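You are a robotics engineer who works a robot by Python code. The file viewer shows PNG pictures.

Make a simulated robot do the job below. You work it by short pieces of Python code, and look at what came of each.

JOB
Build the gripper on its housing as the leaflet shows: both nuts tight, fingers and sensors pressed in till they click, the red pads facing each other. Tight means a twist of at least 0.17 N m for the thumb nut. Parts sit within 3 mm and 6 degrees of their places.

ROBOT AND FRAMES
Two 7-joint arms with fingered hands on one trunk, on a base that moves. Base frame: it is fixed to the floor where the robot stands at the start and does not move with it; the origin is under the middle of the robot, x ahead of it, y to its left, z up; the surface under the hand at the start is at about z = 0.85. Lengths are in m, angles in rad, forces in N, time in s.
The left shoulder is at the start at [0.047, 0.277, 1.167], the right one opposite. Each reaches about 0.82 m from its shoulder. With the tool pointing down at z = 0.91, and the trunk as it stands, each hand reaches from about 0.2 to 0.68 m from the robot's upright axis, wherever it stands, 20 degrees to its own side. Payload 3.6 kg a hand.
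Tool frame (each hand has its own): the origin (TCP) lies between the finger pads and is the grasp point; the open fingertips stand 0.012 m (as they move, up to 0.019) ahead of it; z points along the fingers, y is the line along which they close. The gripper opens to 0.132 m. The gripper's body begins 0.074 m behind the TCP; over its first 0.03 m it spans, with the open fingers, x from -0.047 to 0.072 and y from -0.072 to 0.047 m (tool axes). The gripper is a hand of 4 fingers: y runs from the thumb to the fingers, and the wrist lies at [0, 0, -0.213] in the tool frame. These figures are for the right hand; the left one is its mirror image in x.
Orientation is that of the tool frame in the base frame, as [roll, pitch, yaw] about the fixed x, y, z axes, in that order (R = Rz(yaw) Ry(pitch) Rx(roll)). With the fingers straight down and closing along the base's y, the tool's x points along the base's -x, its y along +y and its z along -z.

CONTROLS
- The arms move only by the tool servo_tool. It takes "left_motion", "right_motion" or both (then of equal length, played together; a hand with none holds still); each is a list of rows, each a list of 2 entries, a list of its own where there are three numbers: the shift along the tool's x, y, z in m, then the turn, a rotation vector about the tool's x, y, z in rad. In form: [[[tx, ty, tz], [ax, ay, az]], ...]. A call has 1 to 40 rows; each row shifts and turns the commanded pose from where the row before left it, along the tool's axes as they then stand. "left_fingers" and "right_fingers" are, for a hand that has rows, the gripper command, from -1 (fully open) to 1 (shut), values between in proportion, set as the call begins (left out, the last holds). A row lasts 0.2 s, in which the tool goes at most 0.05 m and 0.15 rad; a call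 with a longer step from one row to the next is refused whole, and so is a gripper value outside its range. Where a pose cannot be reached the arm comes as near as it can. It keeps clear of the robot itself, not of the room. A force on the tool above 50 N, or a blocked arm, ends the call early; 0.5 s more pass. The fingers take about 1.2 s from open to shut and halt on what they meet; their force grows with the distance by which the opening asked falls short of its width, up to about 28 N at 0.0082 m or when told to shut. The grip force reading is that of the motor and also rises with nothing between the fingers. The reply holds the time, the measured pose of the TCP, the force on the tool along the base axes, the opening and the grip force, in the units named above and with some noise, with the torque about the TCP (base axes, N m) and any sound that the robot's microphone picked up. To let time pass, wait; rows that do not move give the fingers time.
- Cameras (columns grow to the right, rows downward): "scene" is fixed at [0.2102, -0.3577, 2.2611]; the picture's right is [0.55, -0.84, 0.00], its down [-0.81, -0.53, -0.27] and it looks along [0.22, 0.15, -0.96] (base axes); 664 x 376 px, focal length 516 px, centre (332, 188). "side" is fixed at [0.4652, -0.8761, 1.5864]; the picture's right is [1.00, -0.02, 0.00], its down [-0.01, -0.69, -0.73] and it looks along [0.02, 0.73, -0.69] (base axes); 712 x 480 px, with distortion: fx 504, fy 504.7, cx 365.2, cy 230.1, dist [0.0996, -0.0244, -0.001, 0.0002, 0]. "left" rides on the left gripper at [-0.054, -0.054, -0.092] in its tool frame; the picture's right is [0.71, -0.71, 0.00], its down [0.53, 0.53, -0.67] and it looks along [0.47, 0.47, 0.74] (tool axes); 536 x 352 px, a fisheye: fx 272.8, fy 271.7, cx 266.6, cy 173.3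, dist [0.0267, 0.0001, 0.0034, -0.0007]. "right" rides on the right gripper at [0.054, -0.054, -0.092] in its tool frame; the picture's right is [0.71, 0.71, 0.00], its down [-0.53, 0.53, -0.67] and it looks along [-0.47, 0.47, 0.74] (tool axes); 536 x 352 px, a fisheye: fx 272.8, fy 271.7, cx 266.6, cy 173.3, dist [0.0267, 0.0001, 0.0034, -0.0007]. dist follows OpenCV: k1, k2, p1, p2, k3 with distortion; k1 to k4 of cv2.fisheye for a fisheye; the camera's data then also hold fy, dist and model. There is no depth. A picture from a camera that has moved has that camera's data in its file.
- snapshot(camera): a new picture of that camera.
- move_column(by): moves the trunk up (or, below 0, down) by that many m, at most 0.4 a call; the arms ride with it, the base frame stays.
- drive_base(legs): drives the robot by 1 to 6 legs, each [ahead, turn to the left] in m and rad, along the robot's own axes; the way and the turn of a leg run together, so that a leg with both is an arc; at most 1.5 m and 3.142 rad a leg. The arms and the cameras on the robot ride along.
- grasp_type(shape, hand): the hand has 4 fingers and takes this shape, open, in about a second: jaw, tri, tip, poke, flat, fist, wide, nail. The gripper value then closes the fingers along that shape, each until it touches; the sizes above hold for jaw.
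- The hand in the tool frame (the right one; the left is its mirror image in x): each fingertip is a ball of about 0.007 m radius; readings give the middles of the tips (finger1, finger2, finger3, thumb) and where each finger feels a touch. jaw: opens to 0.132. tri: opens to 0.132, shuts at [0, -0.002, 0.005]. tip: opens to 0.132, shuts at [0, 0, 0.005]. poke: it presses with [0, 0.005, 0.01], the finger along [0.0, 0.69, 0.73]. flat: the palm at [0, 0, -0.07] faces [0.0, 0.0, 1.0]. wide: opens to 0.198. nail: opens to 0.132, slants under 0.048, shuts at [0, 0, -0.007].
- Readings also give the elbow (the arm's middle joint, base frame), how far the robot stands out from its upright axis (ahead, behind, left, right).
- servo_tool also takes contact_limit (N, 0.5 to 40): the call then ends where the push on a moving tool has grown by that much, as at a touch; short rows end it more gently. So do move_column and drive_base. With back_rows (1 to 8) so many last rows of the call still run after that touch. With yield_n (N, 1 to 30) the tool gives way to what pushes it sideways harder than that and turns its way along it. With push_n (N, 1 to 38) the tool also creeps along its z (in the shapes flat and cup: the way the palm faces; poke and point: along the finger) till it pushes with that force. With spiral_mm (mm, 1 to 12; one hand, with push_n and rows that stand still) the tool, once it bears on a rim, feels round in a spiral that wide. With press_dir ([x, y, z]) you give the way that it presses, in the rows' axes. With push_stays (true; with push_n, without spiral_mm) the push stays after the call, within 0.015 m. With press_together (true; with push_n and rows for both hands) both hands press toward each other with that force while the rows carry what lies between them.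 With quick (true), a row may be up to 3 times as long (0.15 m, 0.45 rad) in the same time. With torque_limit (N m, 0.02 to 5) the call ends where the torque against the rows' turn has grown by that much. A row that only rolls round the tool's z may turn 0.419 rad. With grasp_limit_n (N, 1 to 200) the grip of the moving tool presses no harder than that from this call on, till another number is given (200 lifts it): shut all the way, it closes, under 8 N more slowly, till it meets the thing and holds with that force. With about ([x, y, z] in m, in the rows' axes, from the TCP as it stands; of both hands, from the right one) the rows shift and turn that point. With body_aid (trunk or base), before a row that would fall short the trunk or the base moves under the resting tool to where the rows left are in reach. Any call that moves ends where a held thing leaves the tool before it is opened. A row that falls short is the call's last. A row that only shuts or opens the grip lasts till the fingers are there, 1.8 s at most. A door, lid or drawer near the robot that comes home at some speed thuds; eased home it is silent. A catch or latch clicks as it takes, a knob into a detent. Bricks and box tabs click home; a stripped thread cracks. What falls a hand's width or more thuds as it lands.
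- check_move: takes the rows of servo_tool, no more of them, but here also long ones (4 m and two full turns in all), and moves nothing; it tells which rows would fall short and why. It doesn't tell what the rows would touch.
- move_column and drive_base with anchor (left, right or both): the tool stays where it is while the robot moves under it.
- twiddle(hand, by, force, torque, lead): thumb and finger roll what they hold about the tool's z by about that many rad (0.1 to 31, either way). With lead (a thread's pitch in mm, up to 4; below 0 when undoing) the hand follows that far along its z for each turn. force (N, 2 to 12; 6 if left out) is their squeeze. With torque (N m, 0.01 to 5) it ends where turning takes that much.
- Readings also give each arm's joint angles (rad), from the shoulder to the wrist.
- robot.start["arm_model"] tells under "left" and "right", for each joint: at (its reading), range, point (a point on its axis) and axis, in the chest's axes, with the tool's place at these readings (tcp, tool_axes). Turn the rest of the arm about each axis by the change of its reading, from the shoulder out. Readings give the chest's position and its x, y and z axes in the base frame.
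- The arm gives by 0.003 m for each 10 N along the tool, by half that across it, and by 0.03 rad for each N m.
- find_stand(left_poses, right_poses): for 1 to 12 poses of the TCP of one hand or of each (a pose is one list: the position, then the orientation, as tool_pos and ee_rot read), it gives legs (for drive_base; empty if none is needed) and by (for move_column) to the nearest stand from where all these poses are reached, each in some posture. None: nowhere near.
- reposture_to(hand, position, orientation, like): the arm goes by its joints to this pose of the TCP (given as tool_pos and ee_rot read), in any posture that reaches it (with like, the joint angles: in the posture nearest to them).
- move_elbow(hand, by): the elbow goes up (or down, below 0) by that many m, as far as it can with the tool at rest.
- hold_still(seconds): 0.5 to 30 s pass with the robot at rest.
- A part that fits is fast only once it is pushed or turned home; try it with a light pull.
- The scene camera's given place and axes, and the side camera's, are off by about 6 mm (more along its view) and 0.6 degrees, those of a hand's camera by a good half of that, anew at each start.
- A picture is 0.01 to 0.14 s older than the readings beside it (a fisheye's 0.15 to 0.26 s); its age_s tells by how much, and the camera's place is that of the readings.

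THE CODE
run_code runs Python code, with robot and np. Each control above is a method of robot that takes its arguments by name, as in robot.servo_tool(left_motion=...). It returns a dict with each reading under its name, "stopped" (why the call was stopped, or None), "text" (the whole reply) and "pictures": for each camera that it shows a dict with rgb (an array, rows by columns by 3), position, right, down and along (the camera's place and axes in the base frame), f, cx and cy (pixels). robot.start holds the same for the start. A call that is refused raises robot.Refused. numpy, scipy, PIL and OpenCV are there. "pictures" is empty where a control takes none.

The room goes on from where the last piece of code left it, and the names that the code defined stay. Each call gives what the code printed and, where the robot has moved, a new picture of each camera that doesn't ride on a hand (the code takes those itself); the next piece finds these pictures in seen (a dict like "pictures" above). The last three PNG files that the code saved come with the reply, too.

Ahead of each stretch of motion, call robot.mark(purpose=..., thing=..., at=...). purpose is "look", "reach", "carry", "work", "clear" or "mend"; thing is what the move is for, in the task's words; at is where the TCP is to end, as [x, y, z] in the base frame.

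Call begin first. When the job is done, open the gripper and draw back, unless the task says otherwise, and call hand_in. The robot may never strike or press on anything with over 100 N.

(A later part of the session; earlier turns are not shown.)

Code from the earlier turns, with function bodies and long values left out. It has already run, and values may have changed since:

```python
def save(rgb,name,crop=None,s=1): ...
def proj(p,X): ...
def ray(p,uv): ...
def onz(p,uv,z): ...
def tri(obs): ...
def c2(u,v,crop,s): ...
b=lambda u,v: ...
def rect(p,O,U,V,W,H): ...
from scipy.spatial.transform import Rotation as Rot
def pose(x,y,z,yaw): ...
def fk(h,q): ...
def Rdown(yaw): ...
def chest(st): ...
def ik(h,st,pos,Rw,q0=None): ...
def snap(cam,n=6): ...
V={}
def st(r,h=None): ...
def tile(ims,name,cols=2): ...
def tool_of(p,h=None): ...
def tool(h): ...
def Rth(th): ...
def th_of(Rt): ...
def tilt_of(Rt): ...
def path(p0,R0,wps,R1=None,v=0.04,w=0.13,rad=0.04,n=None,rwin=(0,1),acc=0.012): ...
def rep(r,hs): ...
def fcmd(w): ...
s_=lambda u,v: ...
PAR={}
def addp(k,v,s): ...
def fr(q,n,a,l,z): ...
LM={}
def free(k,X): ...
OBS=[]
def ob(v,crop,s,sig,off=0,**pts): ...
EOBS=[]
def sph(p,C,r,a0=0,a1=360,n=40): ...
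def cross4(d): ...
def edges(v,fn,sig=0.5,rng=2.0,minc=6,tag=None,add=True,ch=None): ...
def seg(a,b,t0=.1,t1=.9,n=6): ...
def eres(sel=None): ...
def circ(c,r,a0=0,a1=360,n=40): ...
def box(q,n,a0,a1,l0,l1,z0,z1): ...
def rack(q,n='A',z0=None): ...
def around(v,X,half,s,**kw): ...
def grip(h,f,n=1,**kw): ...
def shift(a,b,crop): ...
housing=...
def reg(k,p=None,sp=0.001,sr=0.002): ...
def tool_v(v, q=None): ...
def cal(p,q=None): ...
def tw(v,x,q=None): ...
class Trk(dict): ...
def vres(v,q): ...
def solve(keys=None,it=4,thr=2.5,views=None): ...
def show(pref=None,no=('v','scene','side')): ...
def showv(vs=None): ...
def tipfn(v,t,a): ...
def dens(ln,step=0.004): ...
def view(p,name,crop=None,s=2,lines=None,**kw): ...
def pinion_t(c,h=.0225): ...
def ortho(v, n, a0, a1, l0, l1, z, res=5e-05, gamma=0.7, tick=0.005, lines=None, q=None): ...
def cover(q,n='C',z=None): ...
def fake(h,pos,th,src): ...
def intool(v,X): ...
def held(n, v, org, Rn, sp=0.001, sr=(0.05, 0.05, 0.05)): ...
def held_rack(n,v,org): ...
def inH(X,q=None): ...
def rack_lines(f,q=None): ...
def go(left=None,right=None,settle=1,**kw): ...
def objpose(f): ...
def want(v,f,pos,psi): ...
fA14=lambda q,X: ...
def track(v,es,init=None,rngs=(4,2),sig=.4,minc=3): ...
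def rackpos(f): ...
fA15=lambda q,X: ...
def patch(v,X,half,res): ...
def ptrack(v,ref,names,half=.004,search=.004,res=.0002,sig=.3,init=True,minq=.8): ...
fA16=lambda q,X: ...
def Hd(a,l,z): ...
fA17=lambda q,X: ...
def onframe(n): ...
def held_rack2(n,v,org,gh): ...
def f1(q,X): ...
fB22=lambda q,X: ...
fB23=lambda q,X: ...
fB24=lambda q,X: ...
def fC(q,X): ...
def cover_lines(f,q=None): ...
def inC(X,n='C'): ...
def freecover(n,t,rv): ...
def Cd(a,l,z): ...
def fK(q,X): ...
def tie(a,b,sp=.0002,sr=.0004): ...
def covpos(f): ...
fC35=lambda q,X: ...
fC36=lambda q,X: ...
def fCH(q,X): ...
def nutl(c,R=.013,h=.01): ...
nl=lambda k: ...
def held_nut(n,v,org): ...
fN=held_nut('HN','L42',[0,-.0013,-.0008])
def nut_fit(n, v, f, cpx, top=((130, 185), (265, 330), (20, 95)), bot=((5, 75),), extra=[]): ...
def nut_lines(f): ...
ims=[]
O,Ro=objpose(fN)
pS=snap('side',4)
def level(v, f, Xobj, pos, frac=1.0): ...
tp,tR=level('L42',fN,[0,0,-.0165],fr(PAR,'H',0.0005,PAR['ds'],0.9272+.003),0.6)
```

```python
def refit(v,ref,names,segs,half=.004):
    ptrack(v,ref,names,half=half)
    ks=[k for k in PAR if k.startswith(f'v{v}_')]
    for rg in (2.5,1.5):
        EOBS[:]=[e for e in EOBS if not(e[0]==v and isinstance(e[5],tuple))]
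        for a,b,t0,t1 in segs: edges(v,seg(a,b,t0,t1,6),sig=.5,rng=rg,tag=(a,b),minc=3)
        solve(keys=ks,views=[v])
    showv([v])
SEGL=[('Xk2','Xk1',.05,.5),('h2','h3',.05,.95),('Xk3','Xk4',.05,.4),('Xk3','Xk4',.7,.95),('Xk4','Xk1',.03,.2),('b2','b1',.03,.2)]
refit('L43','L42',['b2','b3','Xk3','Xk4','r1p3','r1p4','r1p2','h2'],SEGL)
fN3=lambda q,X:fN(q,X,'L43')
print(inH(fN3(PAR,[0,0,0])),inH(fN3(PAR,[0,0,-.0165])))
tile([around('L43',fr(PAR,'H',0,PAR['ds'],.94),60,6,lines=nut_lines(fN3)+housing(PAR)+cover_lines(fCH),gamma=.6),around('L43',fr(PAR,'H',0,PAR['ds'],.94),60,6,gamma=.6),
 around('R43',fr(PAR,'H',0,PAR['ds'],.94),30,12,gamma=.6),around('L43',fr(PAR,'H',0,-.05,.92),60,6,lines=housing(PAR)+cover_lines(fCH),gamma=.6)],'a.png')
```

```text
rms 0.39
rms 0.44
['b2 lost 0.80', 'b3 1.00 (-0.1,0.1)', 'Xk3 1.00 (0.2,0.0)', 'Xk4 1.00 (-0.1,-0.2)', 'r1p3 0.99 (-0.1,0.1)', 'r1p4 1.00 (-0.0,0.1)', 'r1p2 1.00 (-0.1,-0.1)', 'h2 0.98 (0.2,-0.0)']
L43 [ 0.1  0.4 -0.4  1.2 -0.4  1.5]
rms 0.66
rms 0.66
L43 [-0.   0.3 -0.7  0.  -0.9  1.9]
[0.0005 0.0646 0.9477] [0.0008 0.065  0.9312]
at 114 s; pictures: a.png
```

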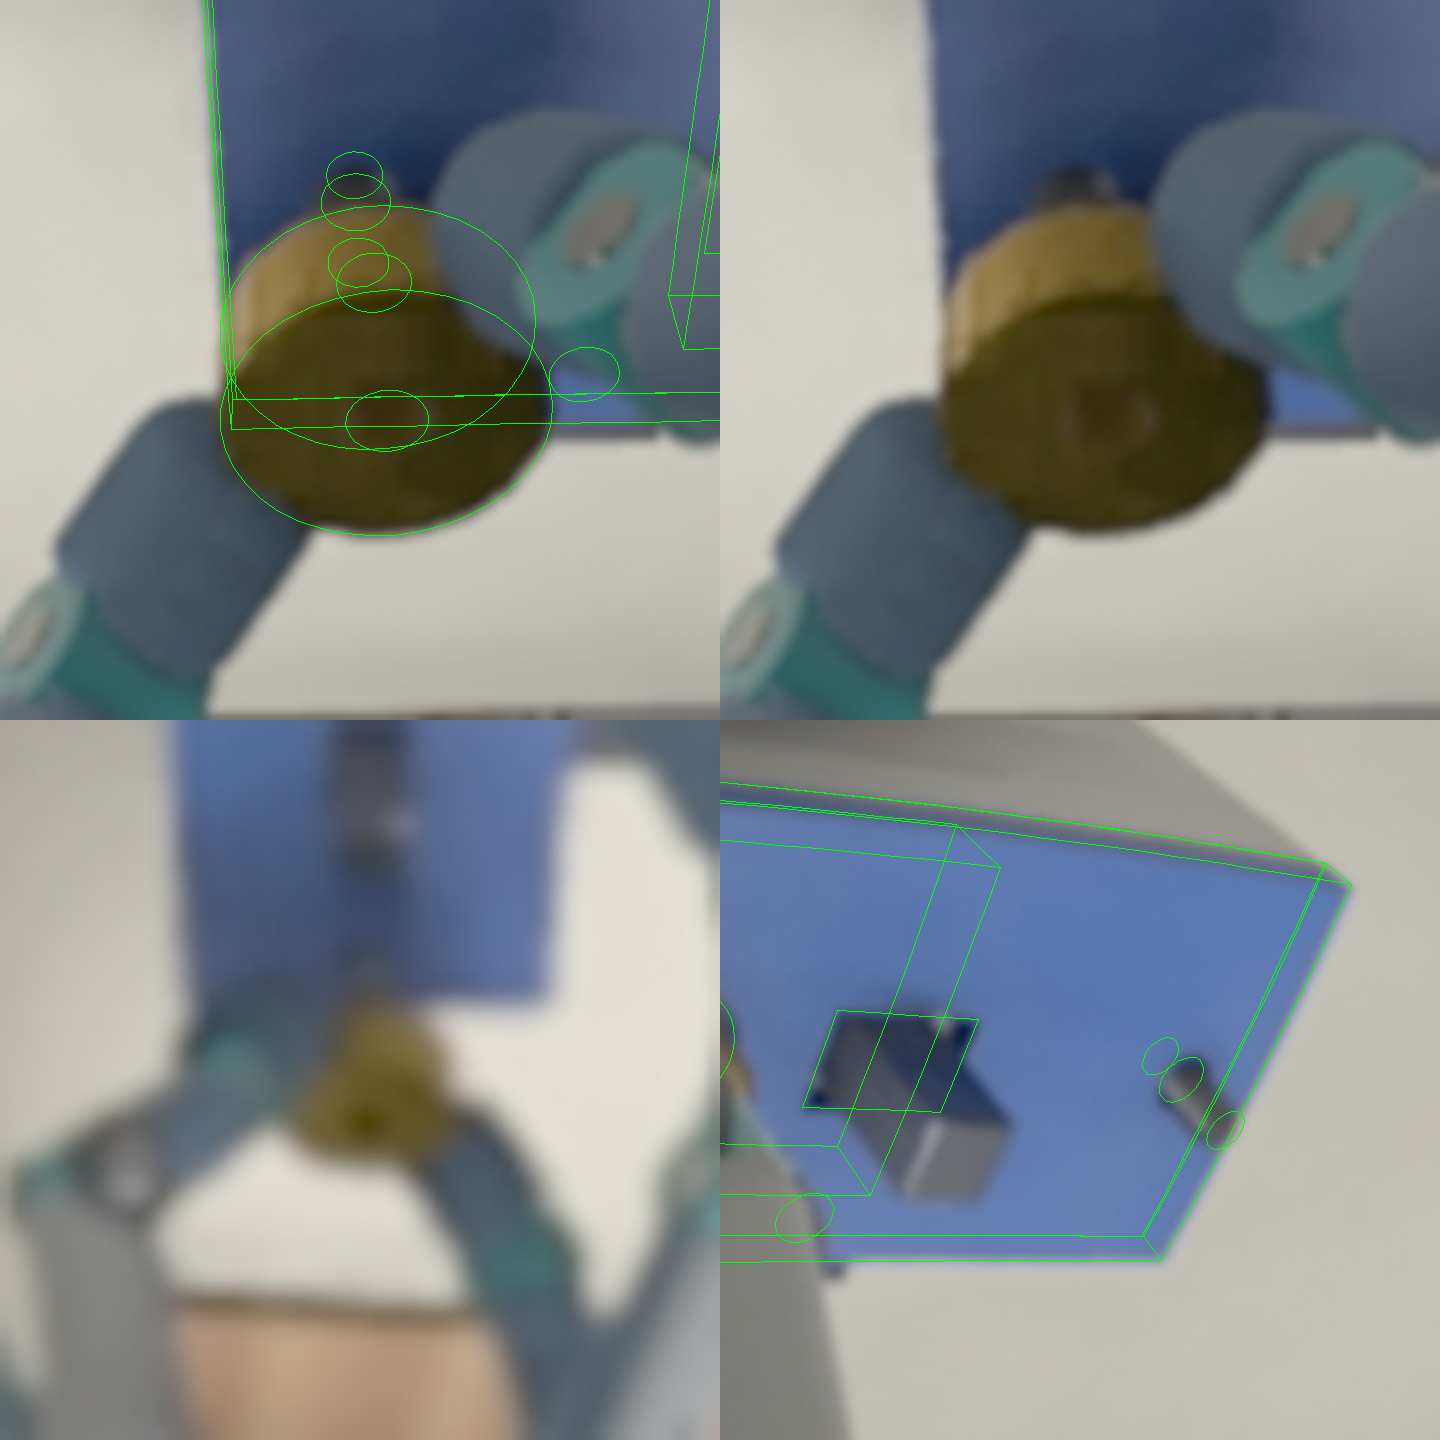

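```python
p0,R0=tool_v('L43'); d=Hd(-.0001,.0011,0)
robot.mark(purpose='carry',thing='first thumb nut',at=[float(x) for x in p0+d+[0,0,-.005]])
r=go(left=dict(wps=[d+[0,0,-.001],d+[0,0,-.0075]],rel=True,view='L43',v=.0012,rad=.001),settle=3,contact_limit=2.0)
robot.hold_still(seconds=.5)
reg('L44',snap('left',8),sp=.0015,sr=.003); reg('R44',snap('right',8),sp=.0015,sr=.003)
refit('L44','L43',['b2','b3','Xk3','Xk4','r1p3','r1p4','r1p2','h2'],SEGL)
fN3=lambda q,X:fN(q,X,'L44')
print(inH(fN3(PAR,[0,0,0])),inH(fN3(PAR,[0,0,-.0165])))
tile([around('L44',fr(PAR,'H',0,PAR['ds'],.94),60,6,lines=nut_lines(fN3)+housing(PAR)+cover_lines(fCH),gamma=.6),around('L44',fr(PAR,'H',0,PAR['ds'],.94),60,6,gamma=.6),
 around('R44',fr(PAR,'H',0,PAR['ds'],.94),30,12,gamma=.6)],'a.png')
```

```text
t 116.8 stopped: None
   ["left joints allow a turn about the tool's z of: [4.014, -2.443]"]
   left [ 0.5434 -0.1545  0.9428] th 61.58 tilt [-0.0194 -0.0376] F [1.5, -0.6, 0.3] M [-0.02, -0.03, 0.02] w 0.0235 g 9.0
  outlier L44 h2 [ 0.8 -0.1]
rms 0.94
rms 0.85
['b2 0.99 (-0.2,-0.1)', 'b3 1.00 (0.1,-0.1)', 'Xk3 1.00 (-0.2,-0.2)', 'Xk4 1.00 (-0.0,0.2)', 'r1p3 1.00 (0.2,0.0)', 'r1p4 0.99 (0.0,-0.2)', 'r1p2 1.00 (0.2,0.2)', 'h2 0.98 (-0.1,0.3)']
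L44 [-1.   1.3 -1.2  1.7 -1.4 -2.9]
rms 0.87
  outlier L44 h2 [ 0.8 -0.4]
rms 0.86
L44 [-1.2  1.3 -1.3  1.1 -1.4 -1.8]
[-0.0008  0.0655  0.9413] [-0.0005  0.066   0.9248]
at 117 s; pictures: scene, side, a.png
```

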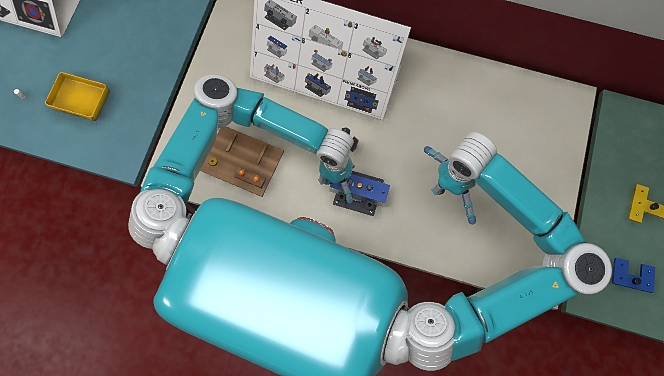

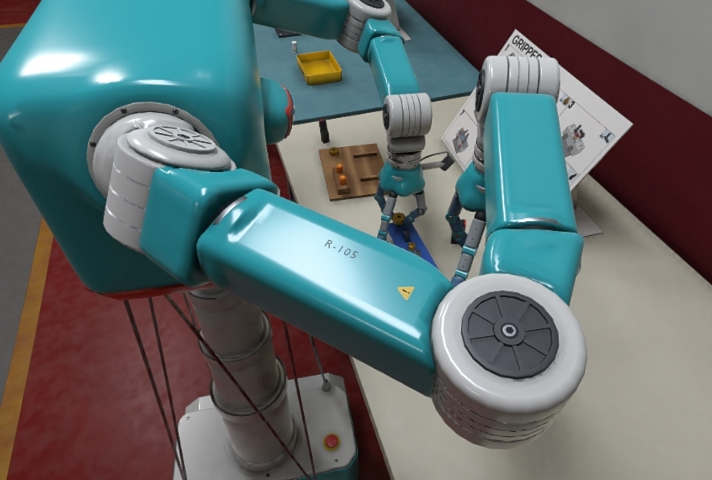

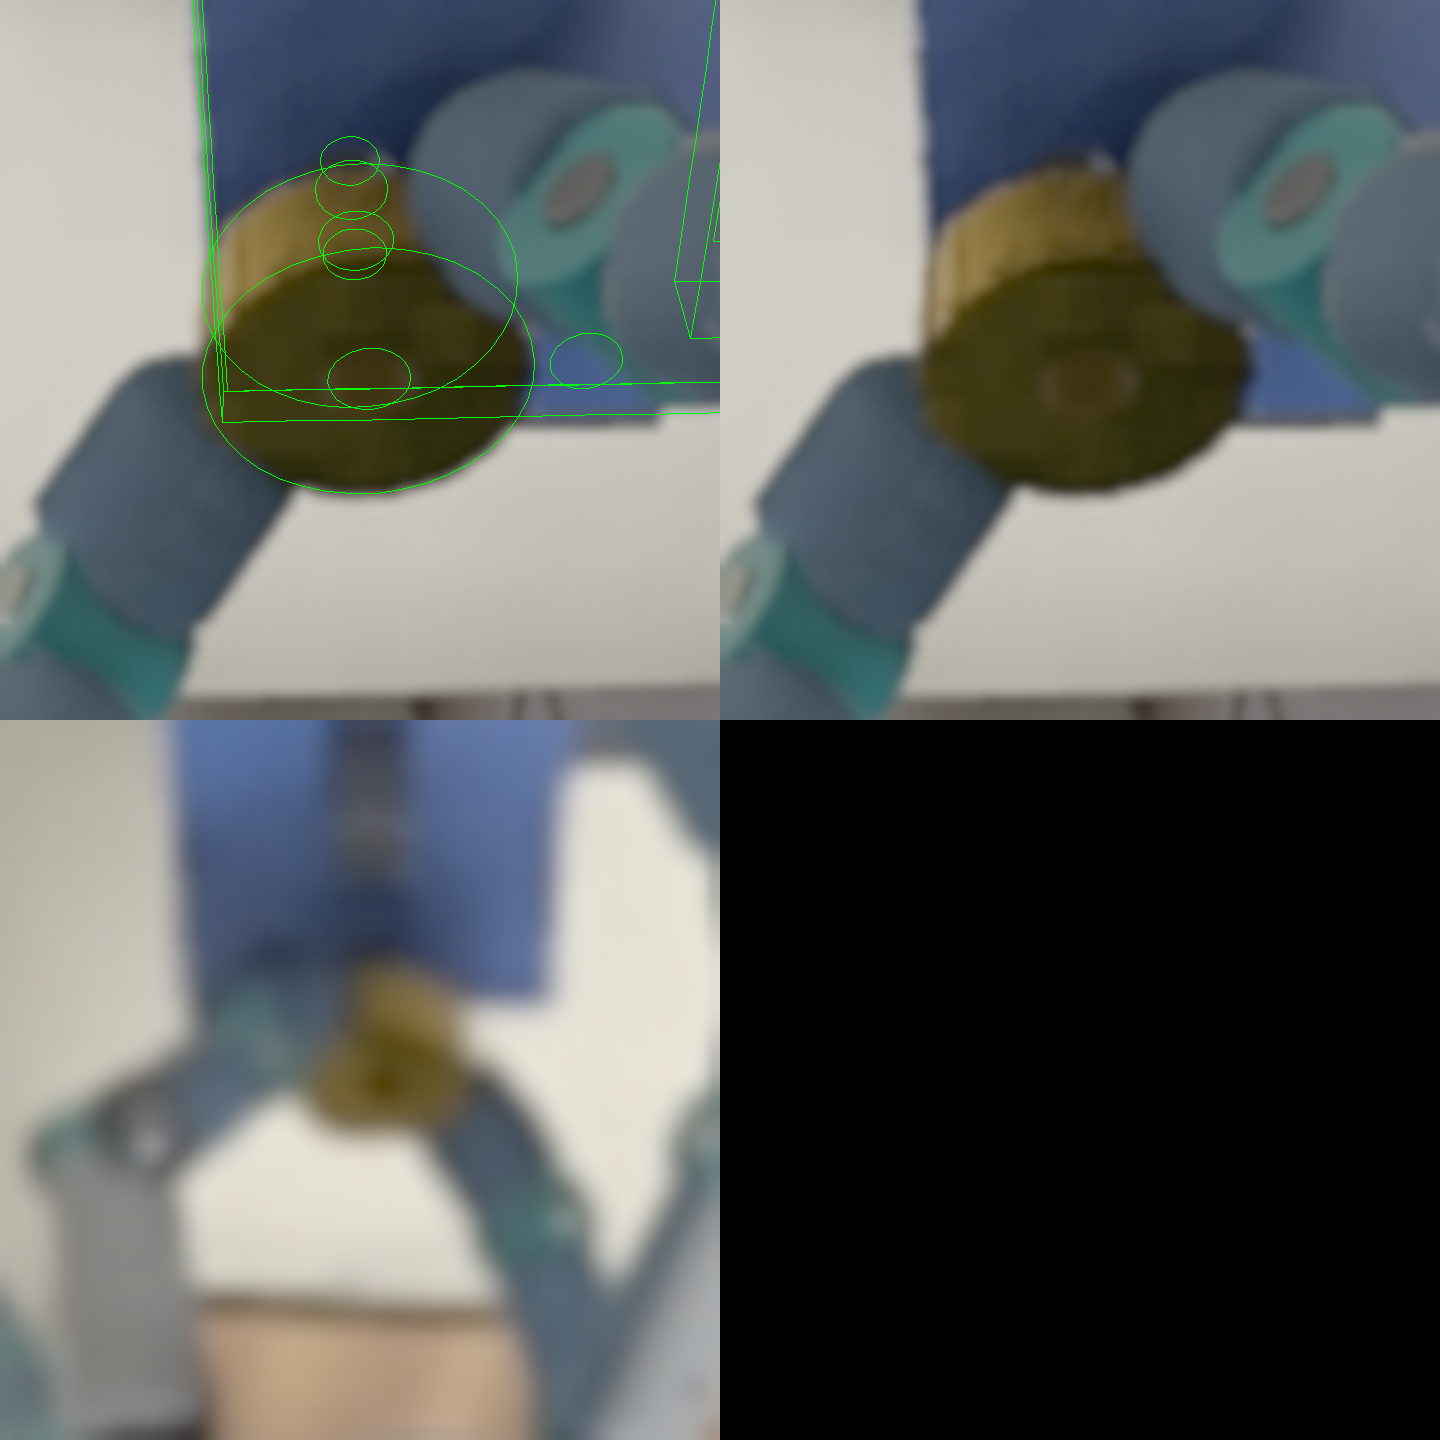

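```python
org=[PAR[f'HN_t{i}'] for i in range(3)]
fN4=held_nut('HN4','L44',org)
p=cal(V['L44']); uv=proj(p,fr(PAR,'H',0,PAR['ds'],.94))[0]; x0,y0=round(uv[0]-60),round(uv[1]-60)
cpx=c2(1090-720,383,(x0,y0),6)
nut_fit('HN4','L44',fN4,cpx)
print(inH(fN4(PAR,[0,0,0])),inH(fN4(PAR,[0,0,-.0165])))
h=robot.hold_still(seconds=.5); print(h['text'])
tile([around('L44',fr(PAR,'H',0,PAR['ds'],.94),60,6,lines=nut_lines(fN4)+housing(PAR)+cover_lines(fCH),gamma=.6),around('L43',fr(PAR,'H',0,PAR['ds'],.94),60,6,gamma=.6)],'a.png')
```

```text
outlier L44 h2 [ 0.8 -0.4]
rms 0.85
  outlier L44 h2 [ 0.8 -0.4]
rms 0.89
  outlier L44 h2 [ 0.8 -0.4]
rms 0.94
nR 12.3±0.1; nh 9.9±0.8; nRt 12.1±0.1; nRb 12.2±0.4; HN4_t0 1.4±0.2; HN4_r0 14.6±17.4; HN4_t1 -1.0±0.2; HN4_r1 -99.1±12.4; HN4_t2 0.1±0.4; HN4_r2 0.0±0.1
[-0.0011  0.0657  0.9415] [-0.0002  0.0662  0.9251]
clock: 117.8
left_tool_pos: [0.5424, -0.155, 0.9414]
left_ee_rot: [-3.139, -0.044, -2.065]
left_wrist_force: [-1.1, -0.3, 0.5]
left_mean force: [0.32, -0.16, 0.17]
left_moment: [0.0, 0.01, -0.01]
left_width: 0.0235
left_gripper_force: 9.3
left_shape: tip
left_fingertips: [[-0.084, -0.0001, -0.0002], [-0.0009, 0.0151, 0.0042], [0.0749, 0.0002, 0.0035], [-0.0004, -0.0159, 0.0046]]
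left_touch: [-, [-0.001, 0.0099, 0.0036], -, [0.0013, -0.0125, 0.0044]]
left_joint angles: [1.211, 0.438, -1.398, 1.805, -1.885, 1.428, 0.927]
left_elbow: [0.4793, 0.1298, 1.1956]
right_tool_pos: [0.6232, -0.4098, 1.1195]
right_ee_rot: [3.139, -0.005, -2.062]
right_wrist_force: [-0.1, 0.2, -0.2]
right_mean force: [0.02, 0.0, 0.27]
right_moment: [0.0, 0.0, -0.01]
right_width: 0.0183
right_gripper_force: 0.1
right_shape: tip
right_fingertips: [[0.095, 0.0003, -0.0084], [-0.0007, 0.0159, 0.0059], [-0.0957, -0.0005, -0.0083], [0.0, -0.0153, 0.0048]]
right_joint angles: [1.176, 1.079, -0.906, 2.112, 1.618, -1.752, -1.213]
right_elbow: [0.557, -0.6875, 1.2827]
trunk travel left (down, up): [-0.559, 0.116]
robot x, y, heading: [0.2066, -0.2433, 0.18]
stands out: [0.456, 0.258, 0.377, 0.563]
chest position: [0.2087, -0.2475, 1.2807]
chest axes: [[0.9839, 0.1789, -0.0044], [-0.1789, 0.9839, 0.0001], [0.0043, 0.0007, 1.0]]
at 118 s; pictures: scene, side, a.png
```

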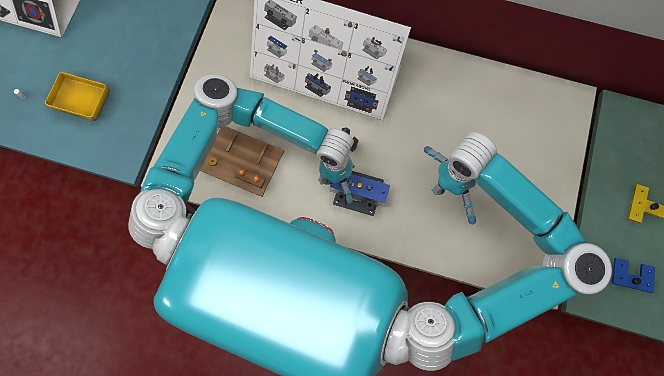

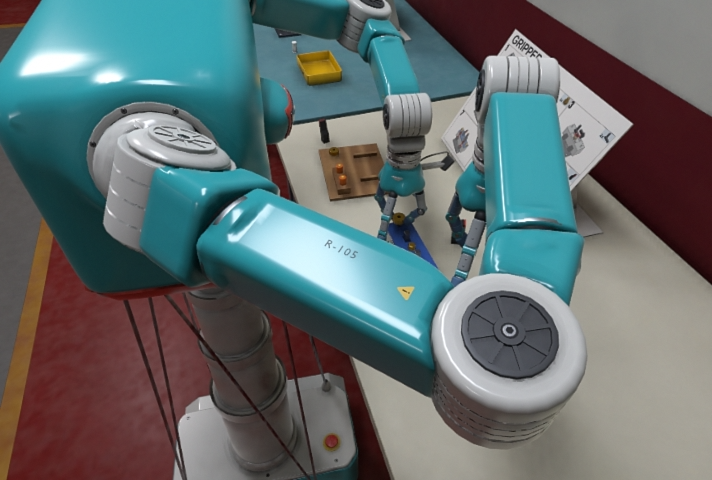

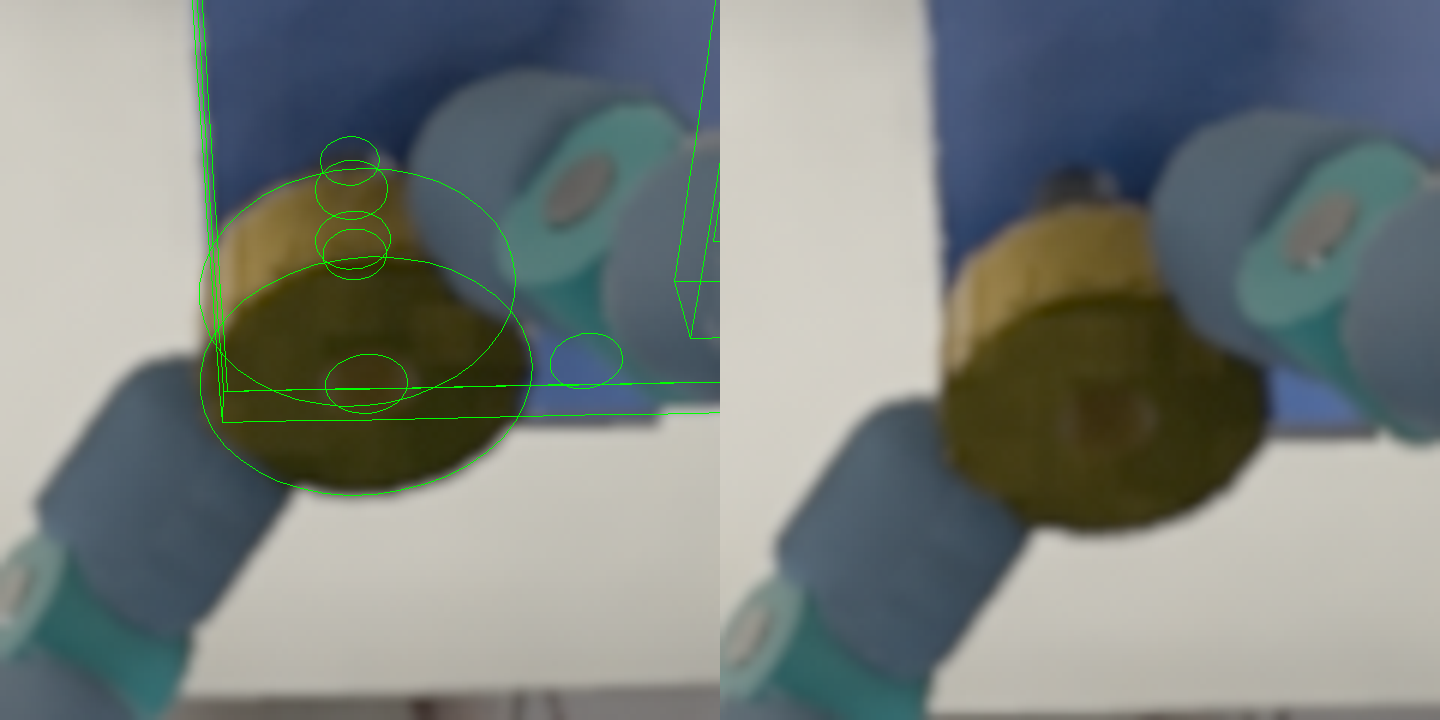

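```python
p0,R0=tool_v('L44'); d=Hd(.0015,.0005,0)
robot.mark(purpose='carry',thing='first thumb nut',at=[float(x) for x in p0+d+[0,0,-.003]])
r=go(left=dict(wps=[d+[0,0,-.0005],d+[0,0,-.005]],rel=True,view='L44',v=.001,rad=.001),settle=3,contact_limit=2.5)
h=robot.hold_still(seconds=.5); print(h['left_mean force'])
reg('L45',snap('left',8),sp=.0015,sr=.003); reg('R45',snap('right',8),sp=.0015,sr=.003)
refit('L45','L44',['b2','b3','Xk3','Xk4','r1p3','r1p4','r1p2'],SEGL)
fN5=held_nut('HN5','L45',org)
nut_fit('HN5','L45',fN5,cpx)
print(inH(fN5(PAR,[0,0,0])),inH(fN5(PAR,[0,0,-.0165])))
tile([around('L45',fr(PAR,'H',0,PAR['ds'],.94),60,6,lines=nut_lines(fN5)+housing(PAR)+cover_lines(fCH),gamma=.6),around('L45',fr(PAR,'H',0,PAR['ds'],.94),60,6,gamma=.6),
 around('R45',fr(PAR,'H',0,PAR['ds'],.94),30,12,gamma=.6)],'a.png')
```

```text
t 120.5 stopped: stopped in row 11 (left hand): the force on the tool changed by as much as was asked; the commanded pose now lies on the row's line, as far along as the tool got
   ["left joints allow a turn about the tool's z of: [4.014, -2.443]", "stopped in row 11 (left hand): the force on the tool changed by as much as was asked; the commanded pose now lies on the row's line, as far along as the tool got"]
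   left [ 0.5447 -0.153   0.9375] th 61.71 tilt [-0.0176 -0.0387] F [-0.3, 1.4, 1.4] M [0.01, -0.02, 0.03] w 0.023 g 9.1
[-0.5, 1.78, 2.17]
  outlier L45 b2 [3.8 0.9]
  outlier L45 b3 [-0.2 -1.4]
rms 3.78
  outlier L45 b2 [3.9 0.6]
  outlier L45 b3 [-0.2 -1.6]
rms 3.93
['b2 0.96 (-0.2,2.5)', 'b3 1.00 (-0.8,-0.7)', 'Xk3 1.00 (-0.5,0.0)', 'Xk4 1.00 (0.3,-0.1)', 'r1p3 0.99 (0.1,0.0)', 'r1p4 0.99 (0.2,-0.1)', 'r1p2 1.00 (-0.2,-0.2)']
L45 [-2.7 -1.6 -3.  -1.4  0.5  3.3]
  outlier L45 b2 [5.8 2.3]
rms 3.36
  outlier L45 b2 [6.2 2.5]
rms 3.34
L45 [-1.8  0.2 -1.7 -0.   1.6  0.5]
  outlier L45 b2 [6.2 2.5]
rms 3.26
  outlier L45 b2 [6.2 2.5]
  outlier L45 HN5top [-1.5 -0.1]
rms 2.86
  outlier L45 b2 [6.2 2.5]
  outlier L45 HN5top [-1.6  0.2]
rms 2.74
nR 12.3±0.1; nh 9.9±0.8; nRt 12.1±0.1; nRb 12.2±0.4; HN5_t0 1.3±0.2; HN5_r0 -9.6±18.9; HN5_t1 -0.5±0.2; HN5_r1 -76.6±12.5; HN5_t2 0.5±0.5; HN5_r2 0.0±0.1
[-0.0005  0.0663  0.9354] [-0.0002  0.0668  0.9189]
at 121 s; pictures: scene, side, a.png
```

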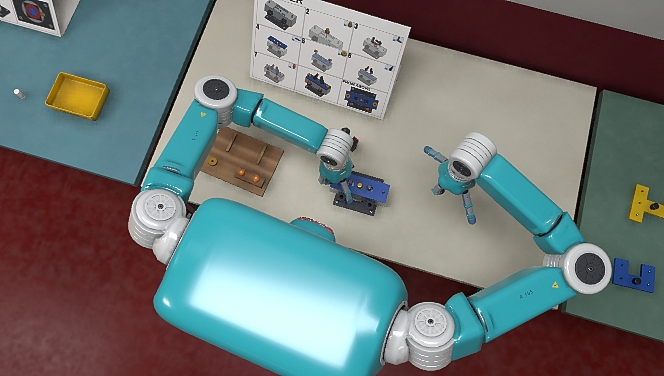

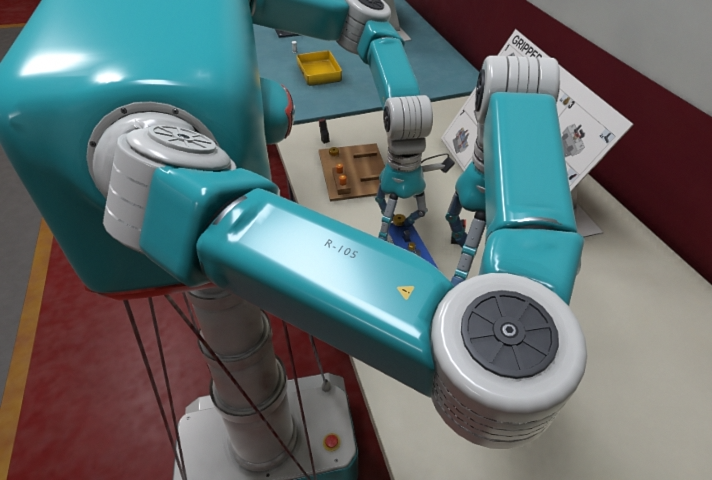

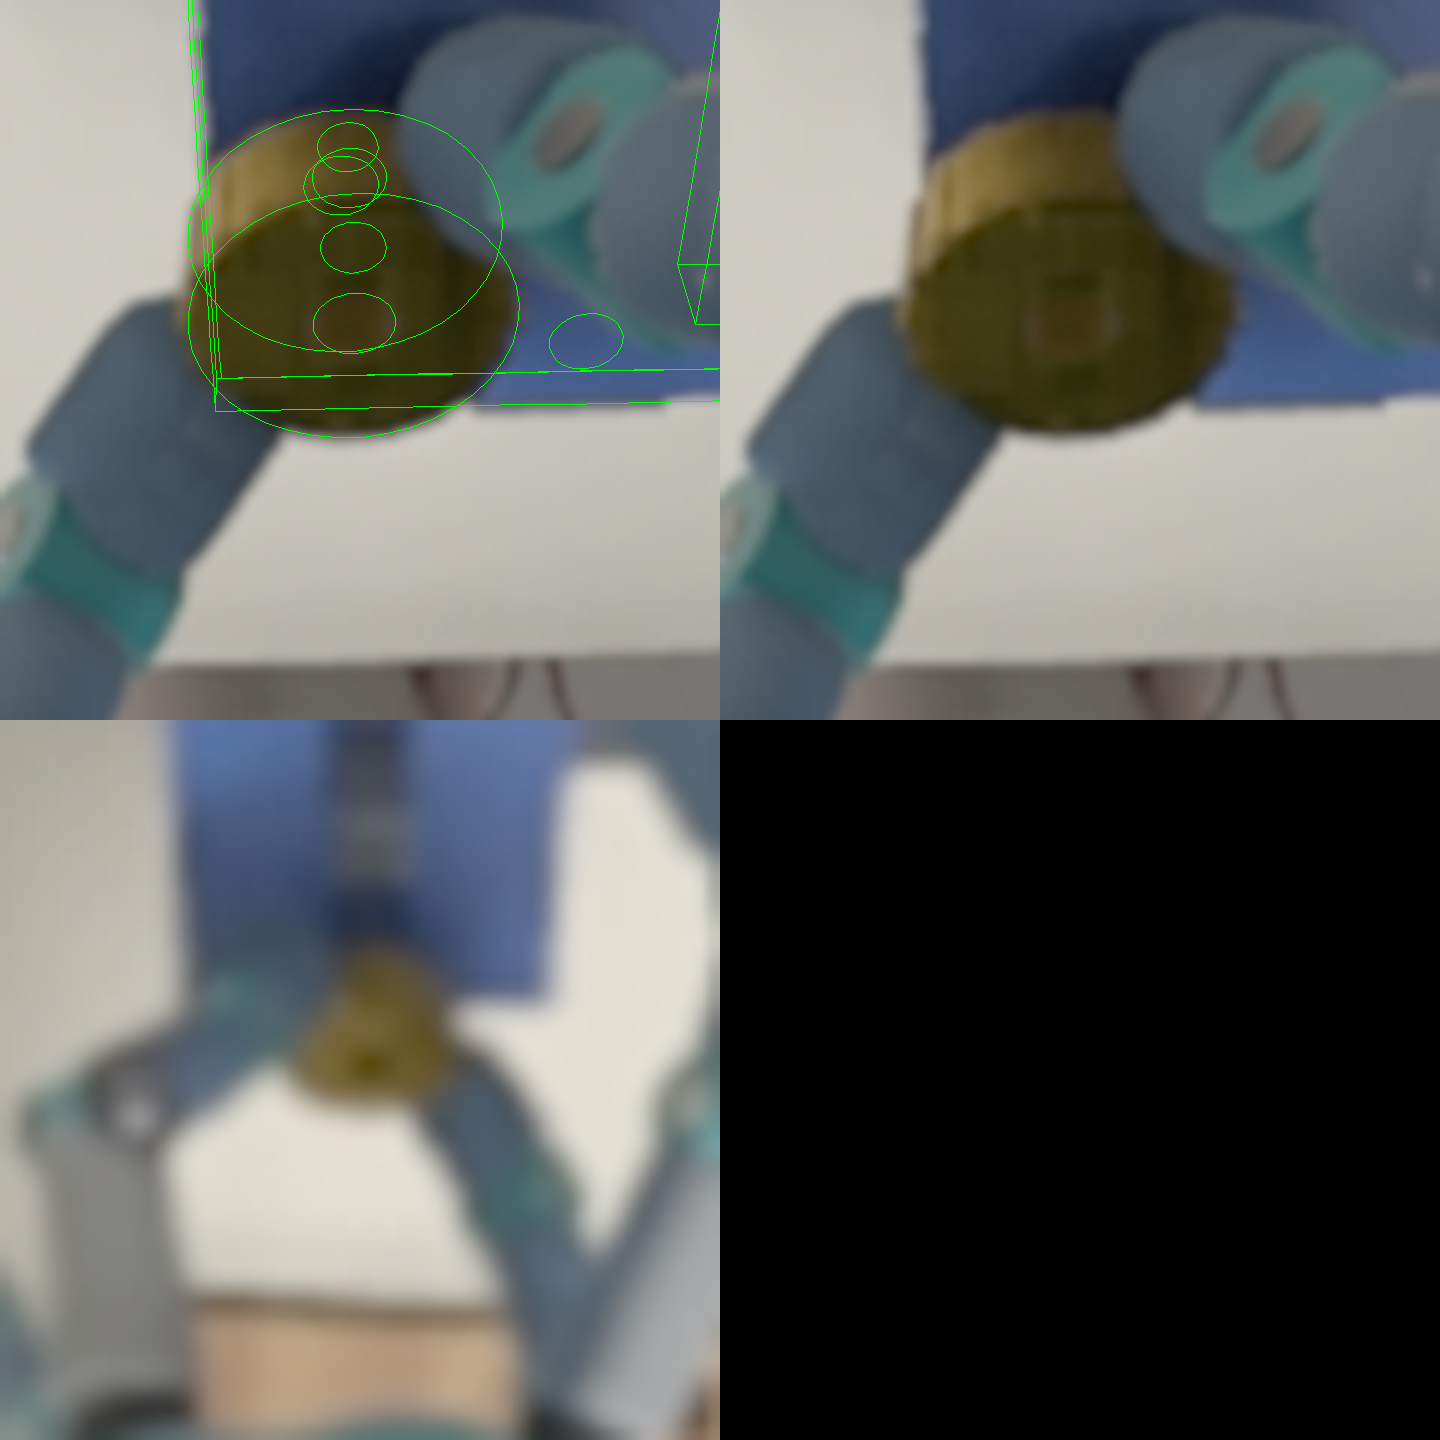

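```python
OBS[:]=[o for o in OBS if not(o[0]=='L45' and o[1]=='b2')]
p0,R0=tool('left')
robot.mark(purpose='work',thing='first thumb nut',at=[float(x) for x in p0+[0,0,-.002]])
r=robot.twiddle(hand='left',by=12.5,force=6,torque=0.1,lead=1.0)
print(r['text'])
h=robot.hold_still(seconds=.5); print(h['left_mean force'])
reg('L46',snap('left',8),sp=.0015,sr=.003); reg('R46',snap('right',8),sp=.0015,sr=.003)
tile([around('L46',fr(PAR,'H',0,PAR['ds'],.94),60,6,gamma=.6),around('R46',fr(PAR,'H',0,PAR['ds'],.94),30,12,gamma=.6)],'a.png')
```

```text
clock: 178.1
left_tool_pos: [0.5453, -0.1549, 0.9341]
left_ee_rot: [-3.106, 0.031, 2.141]
left_wrist_force: [0.2, 0.0, 2.3]
left_mean force: [-0.39, -0.04, 0.97]
left_moment: [0.04, -0.03, -0.05]
left_width: 0.0317
left_gripper_force: 0.1
left_shape: tip
left_fingertips: [[-0.092, -0.0003, -0.005], [-0.0001, 0.0222, 0.0049], [0.0946, 0.0001, -0.0083], [0.0005, -0.0238, 0.0052]]
left_touch: [-, [0.0037, 0.0215, 0.0132], -, -]
left_joint angles: [1.342, 0.45, -1.566, 1.796, -1.805, 1.25, -1.114]
left_elbow: [0.4898, 0.1241, 1.2328]
right_tool_pos: [0.6226, -0.4097, 1.1186]
right_ee_rot: [3.137, -0.006, -2.062]
right_wrist_force: [0.2, -0.8, -0.1]
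right_mean force: [0.04, 0.07, -0.01]
right_moment: [0.01, 0.01, -0.01]
right_width: 0.0183
right_gripper_force: 0.0
right_shape: tip
right_fingertips: [[0.095, 0.0003, -0.0084], [-0.0007, 0.0159, 0.0059], [-0.0957, -0.0005, -0.0083], [0.0, -0.0153, 0.0048]]
right_joint angles: [1.175, 1.079, -0.908, 2.112, 1.616, -1.752, -1.213]
right_elbow: [0.5561, -0.6881, 1.2808]
trunk travel left (down, up): [-0.558, 0.118]
robot x, y, heading: [0.2066, -0.2433, 0.18]
stands out: [0.451, 0.258, 0.374, 0.563]
chest position: [0.2086, -0.2476, 1.2807]
chest axes: [[0.9839, 0.1789, -0.0043], [-0.1789, 0.9839, 0.0001], [0.0043, 0.0007, 1.0]]
fingers rolled: 12.497
strokes: 7
[0.57, -0.67, 2.76]
at 179 s; pictures: scene, side, a.png
```

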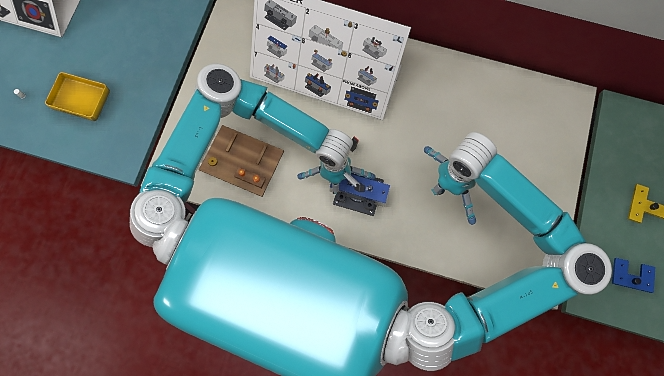

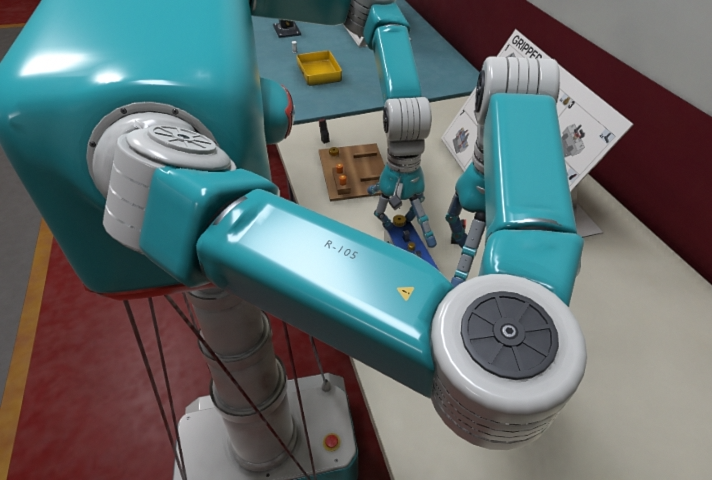

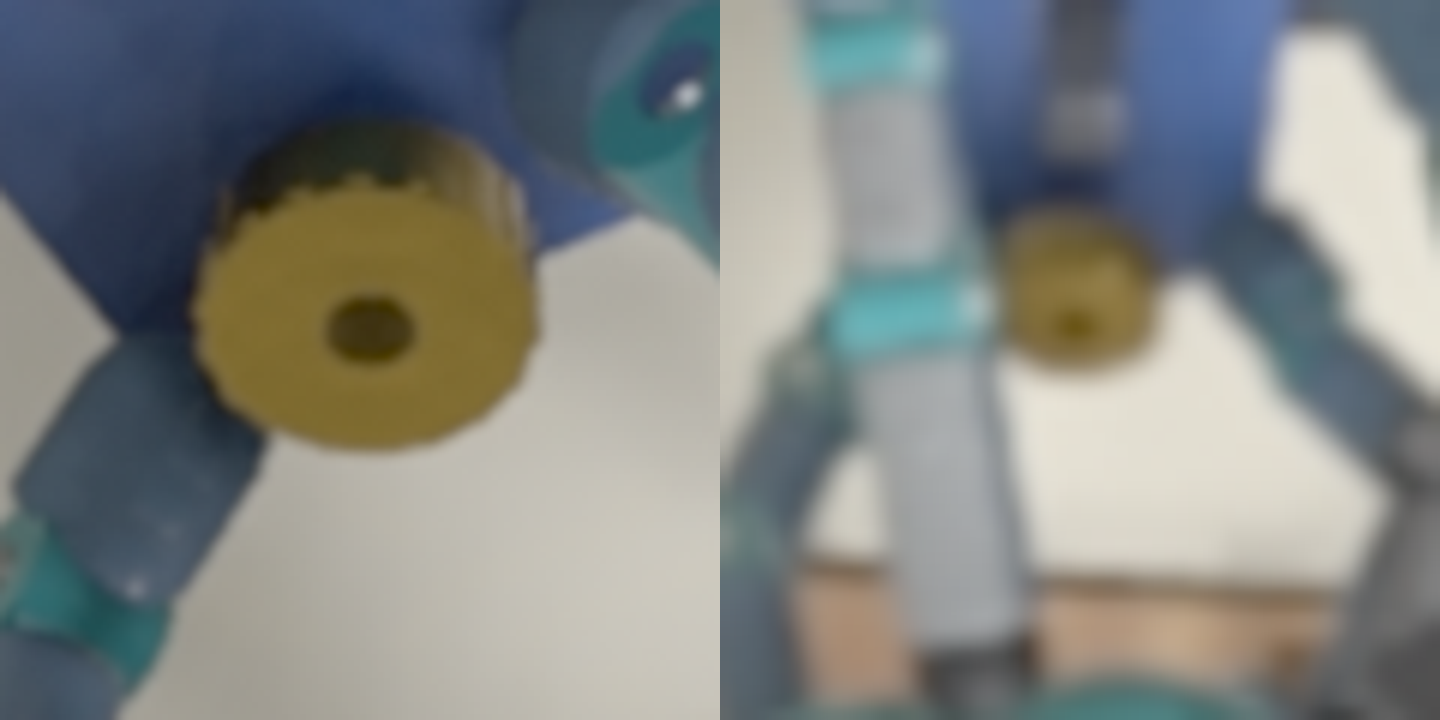

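```python
view(cal(V['L46']),'a.png',None,2.5,gamma=.7,lines=housing(PAR)+cover_lines(fCH),grid=20)
view(cal(V['R46']),'b.png',(200,90,340,290),5,gamma=.7)
print(tool('left'),np.degrees(th_of(tool('left')[1])))
```

```text
(array([ 0.5425, -0.1537,  0.9346]), array([[-0.5382,  0.8427, -0.0141],
       [ 0.8423,  0.5371, -0.0461],
       [-0.0313, -0.0367, -0.9988]])) -57.4882976714973
at 179 s; pictures: a.png, b.png
```

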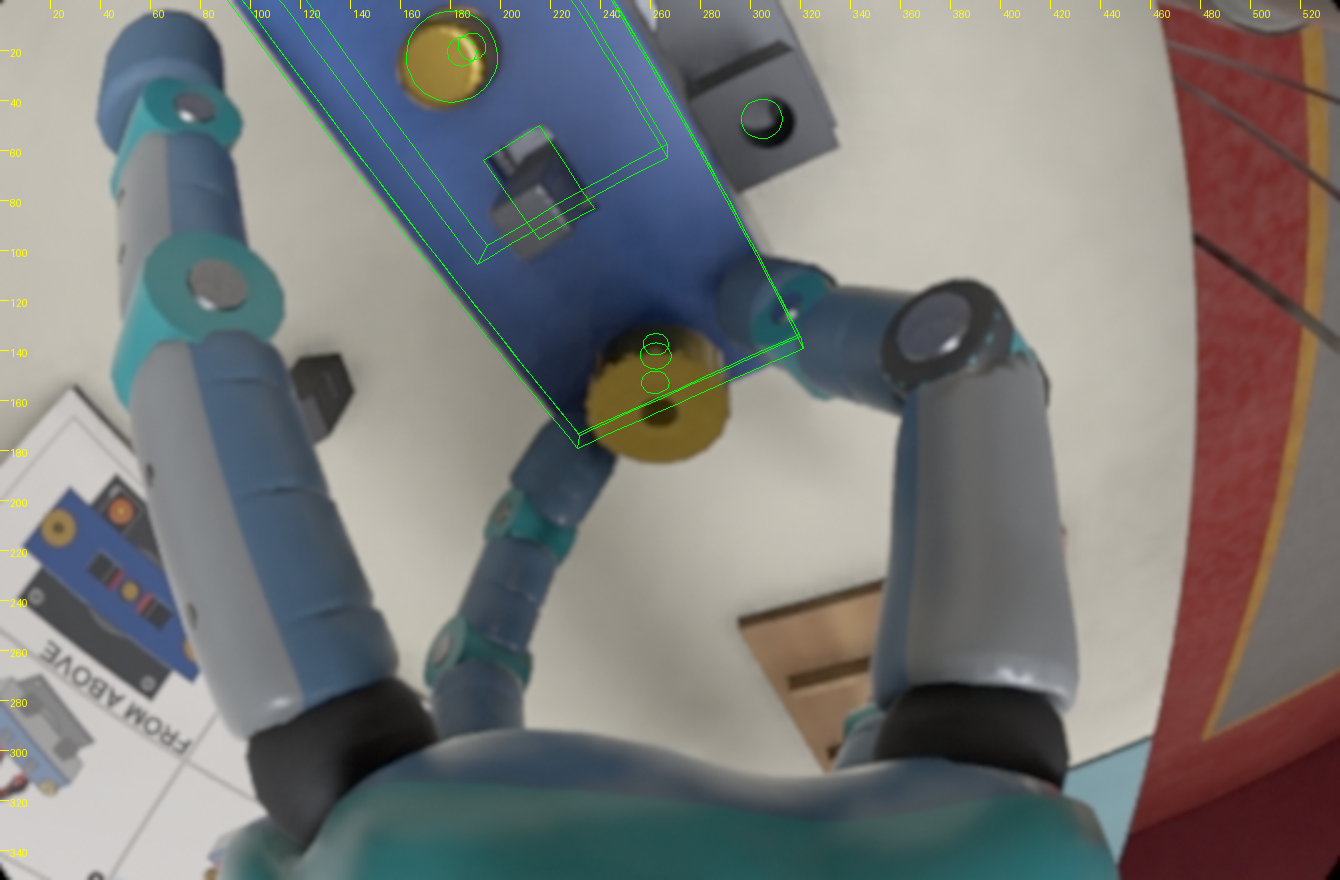

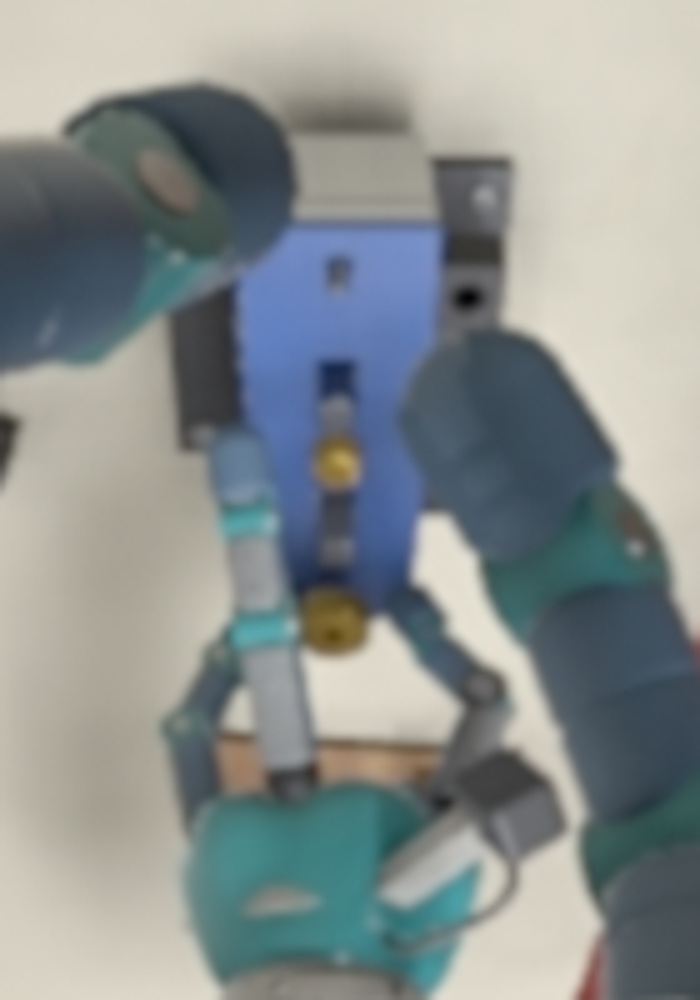

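```python
print([k for k in LM])
tile([view(cal(V['L46']),None,(150,0,270,120),6,gamma=.7,grid=10),view(cal(V['L46']),None,(230,0,350,120),6,gamma=.7,grid=10),view(cal(V['L46']),None,(205,100,325,220),6,gamma=.6,grid=10)],'a.png')
```

```text
['h1', 'p1', 'pf1', 'b1', 't1', 'c1', 'Ap1', 'h2', 'p2', 'pf2', 'b2', 't2', 'c2', 'Ap2', 'h3', 'p3', 'pf3', 'b3', 't3', 'c3', 'Ap3', 'h4', 'p4', 'pf4', 'b4', 't4', 'c4', 'Ap4', 'Ab4', 'Ab3', 'Acorner', 'Aend', 'Apost', 'sockL', 'studL', 'covL', 'winL', 'sockR', 'studR', 'covR', 'winR', 'covc', 'pin', 'nut1', 'nut2', 'pinion', 'sens1', 'sens2', 'tabNL', 'leafBR', 'leafBL', 'pinb', 'studbL', 'studbR', 'sockRc', 'Ab1', 'Aendr', 'Aendrb', 'Ainner', 'hub', 'HAp1', 'HAp2', 'HAp3', 'HAp4', 'HAb4', 'HAb3', 'HAb1', 'HAend', 'HAcorner', 'HAendr', 'HAendrb', 'HA14p1', 'HA14p2', 'HA14p3', 'HA14p4', 'HA14b4', 'HA14b3', 'HA14b1', 'HA14end', 'HA14corner', 'HA14endr', 'HA14endrb', 'ribL', 'ribR', 'tooth', 'Bp1', 'Bp2', 'Bp3', 'Bp4', 'Bb4', 'Bb3', 'Bb1', 'Bend', 'Bcorner', 'Bendr', 'Bendrb', 'Bpost', 'HBp1', 'HBp2', 'HBp3', 'HBp4', 'HBb4', 'HBb3', 'HBb1', 'HBend', 'HBcorner', 'HBendr', 'HBendrb', 'r1p1', 'r1p2', 'r1p3', 'r1p4', 'r1b4', 'r1b3', 'r1b1', 'r1end', 'r1corner', 'r1endr', 'r1endrb', 'r1post', 'boltFL', 'CwL1', 'CwL2', 'CwL3', 'CwL4', 'CholeL', 'CwR1', 'CwR2', 'CwR3', 'CwR4', 'CholeR', 'Ck1', 'Ck2', 'Ck3', 'Ck4', 'Cmid', 'CwR1b', 'CwL1b', 'T1wL1', 'T1wL2', 'T1wL3', 'T1wL4', 'T1holeL', 'T1wR1', 'T1wR2', 'T1wR3', 'T1wR4', 'T1holeR', 'T1k1', 'T1k2', 'T1k3', 'T1k4', 'T1mid', 'KwL1', 'KwL2', 'KwL3', 'KwL4', 'KholeL', 'KwR1', 'KwR2', 'KwR3', 'KwR4', 'KholeR', 'Kk1', 'Kk2', 'Kk3', 'Kk4', 'Kmid', 'HCwL1', 'HCwL2', 'HCwL3', 'HCwL4', 'HCholeL', 'HCwR1', 'HCwR2', 'HCwR3', 'HCwR4', 'HCholeR', 'HCk1', 'HCk2', 'HCk3', 'HCk4', 'HCmid', 'HCwinR', 'HCwinL',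 'sRo', 'sRi', 'sLi', 'sLo', 'n2', 'n1', 'XwL1', 'XwL2', 'XwL3', 'XwL4', 'XholeL', 'XwR1', 'XwR2', 'XwR3', 'XwR4', 'XholeR', 'Xk1', 'Xk2', 'Xk3', 'Xk4', 'Xmid', 'HNtop', 'N39top', 'HN4top', 'HN5top']
at 179 s; pictures: a.png
```

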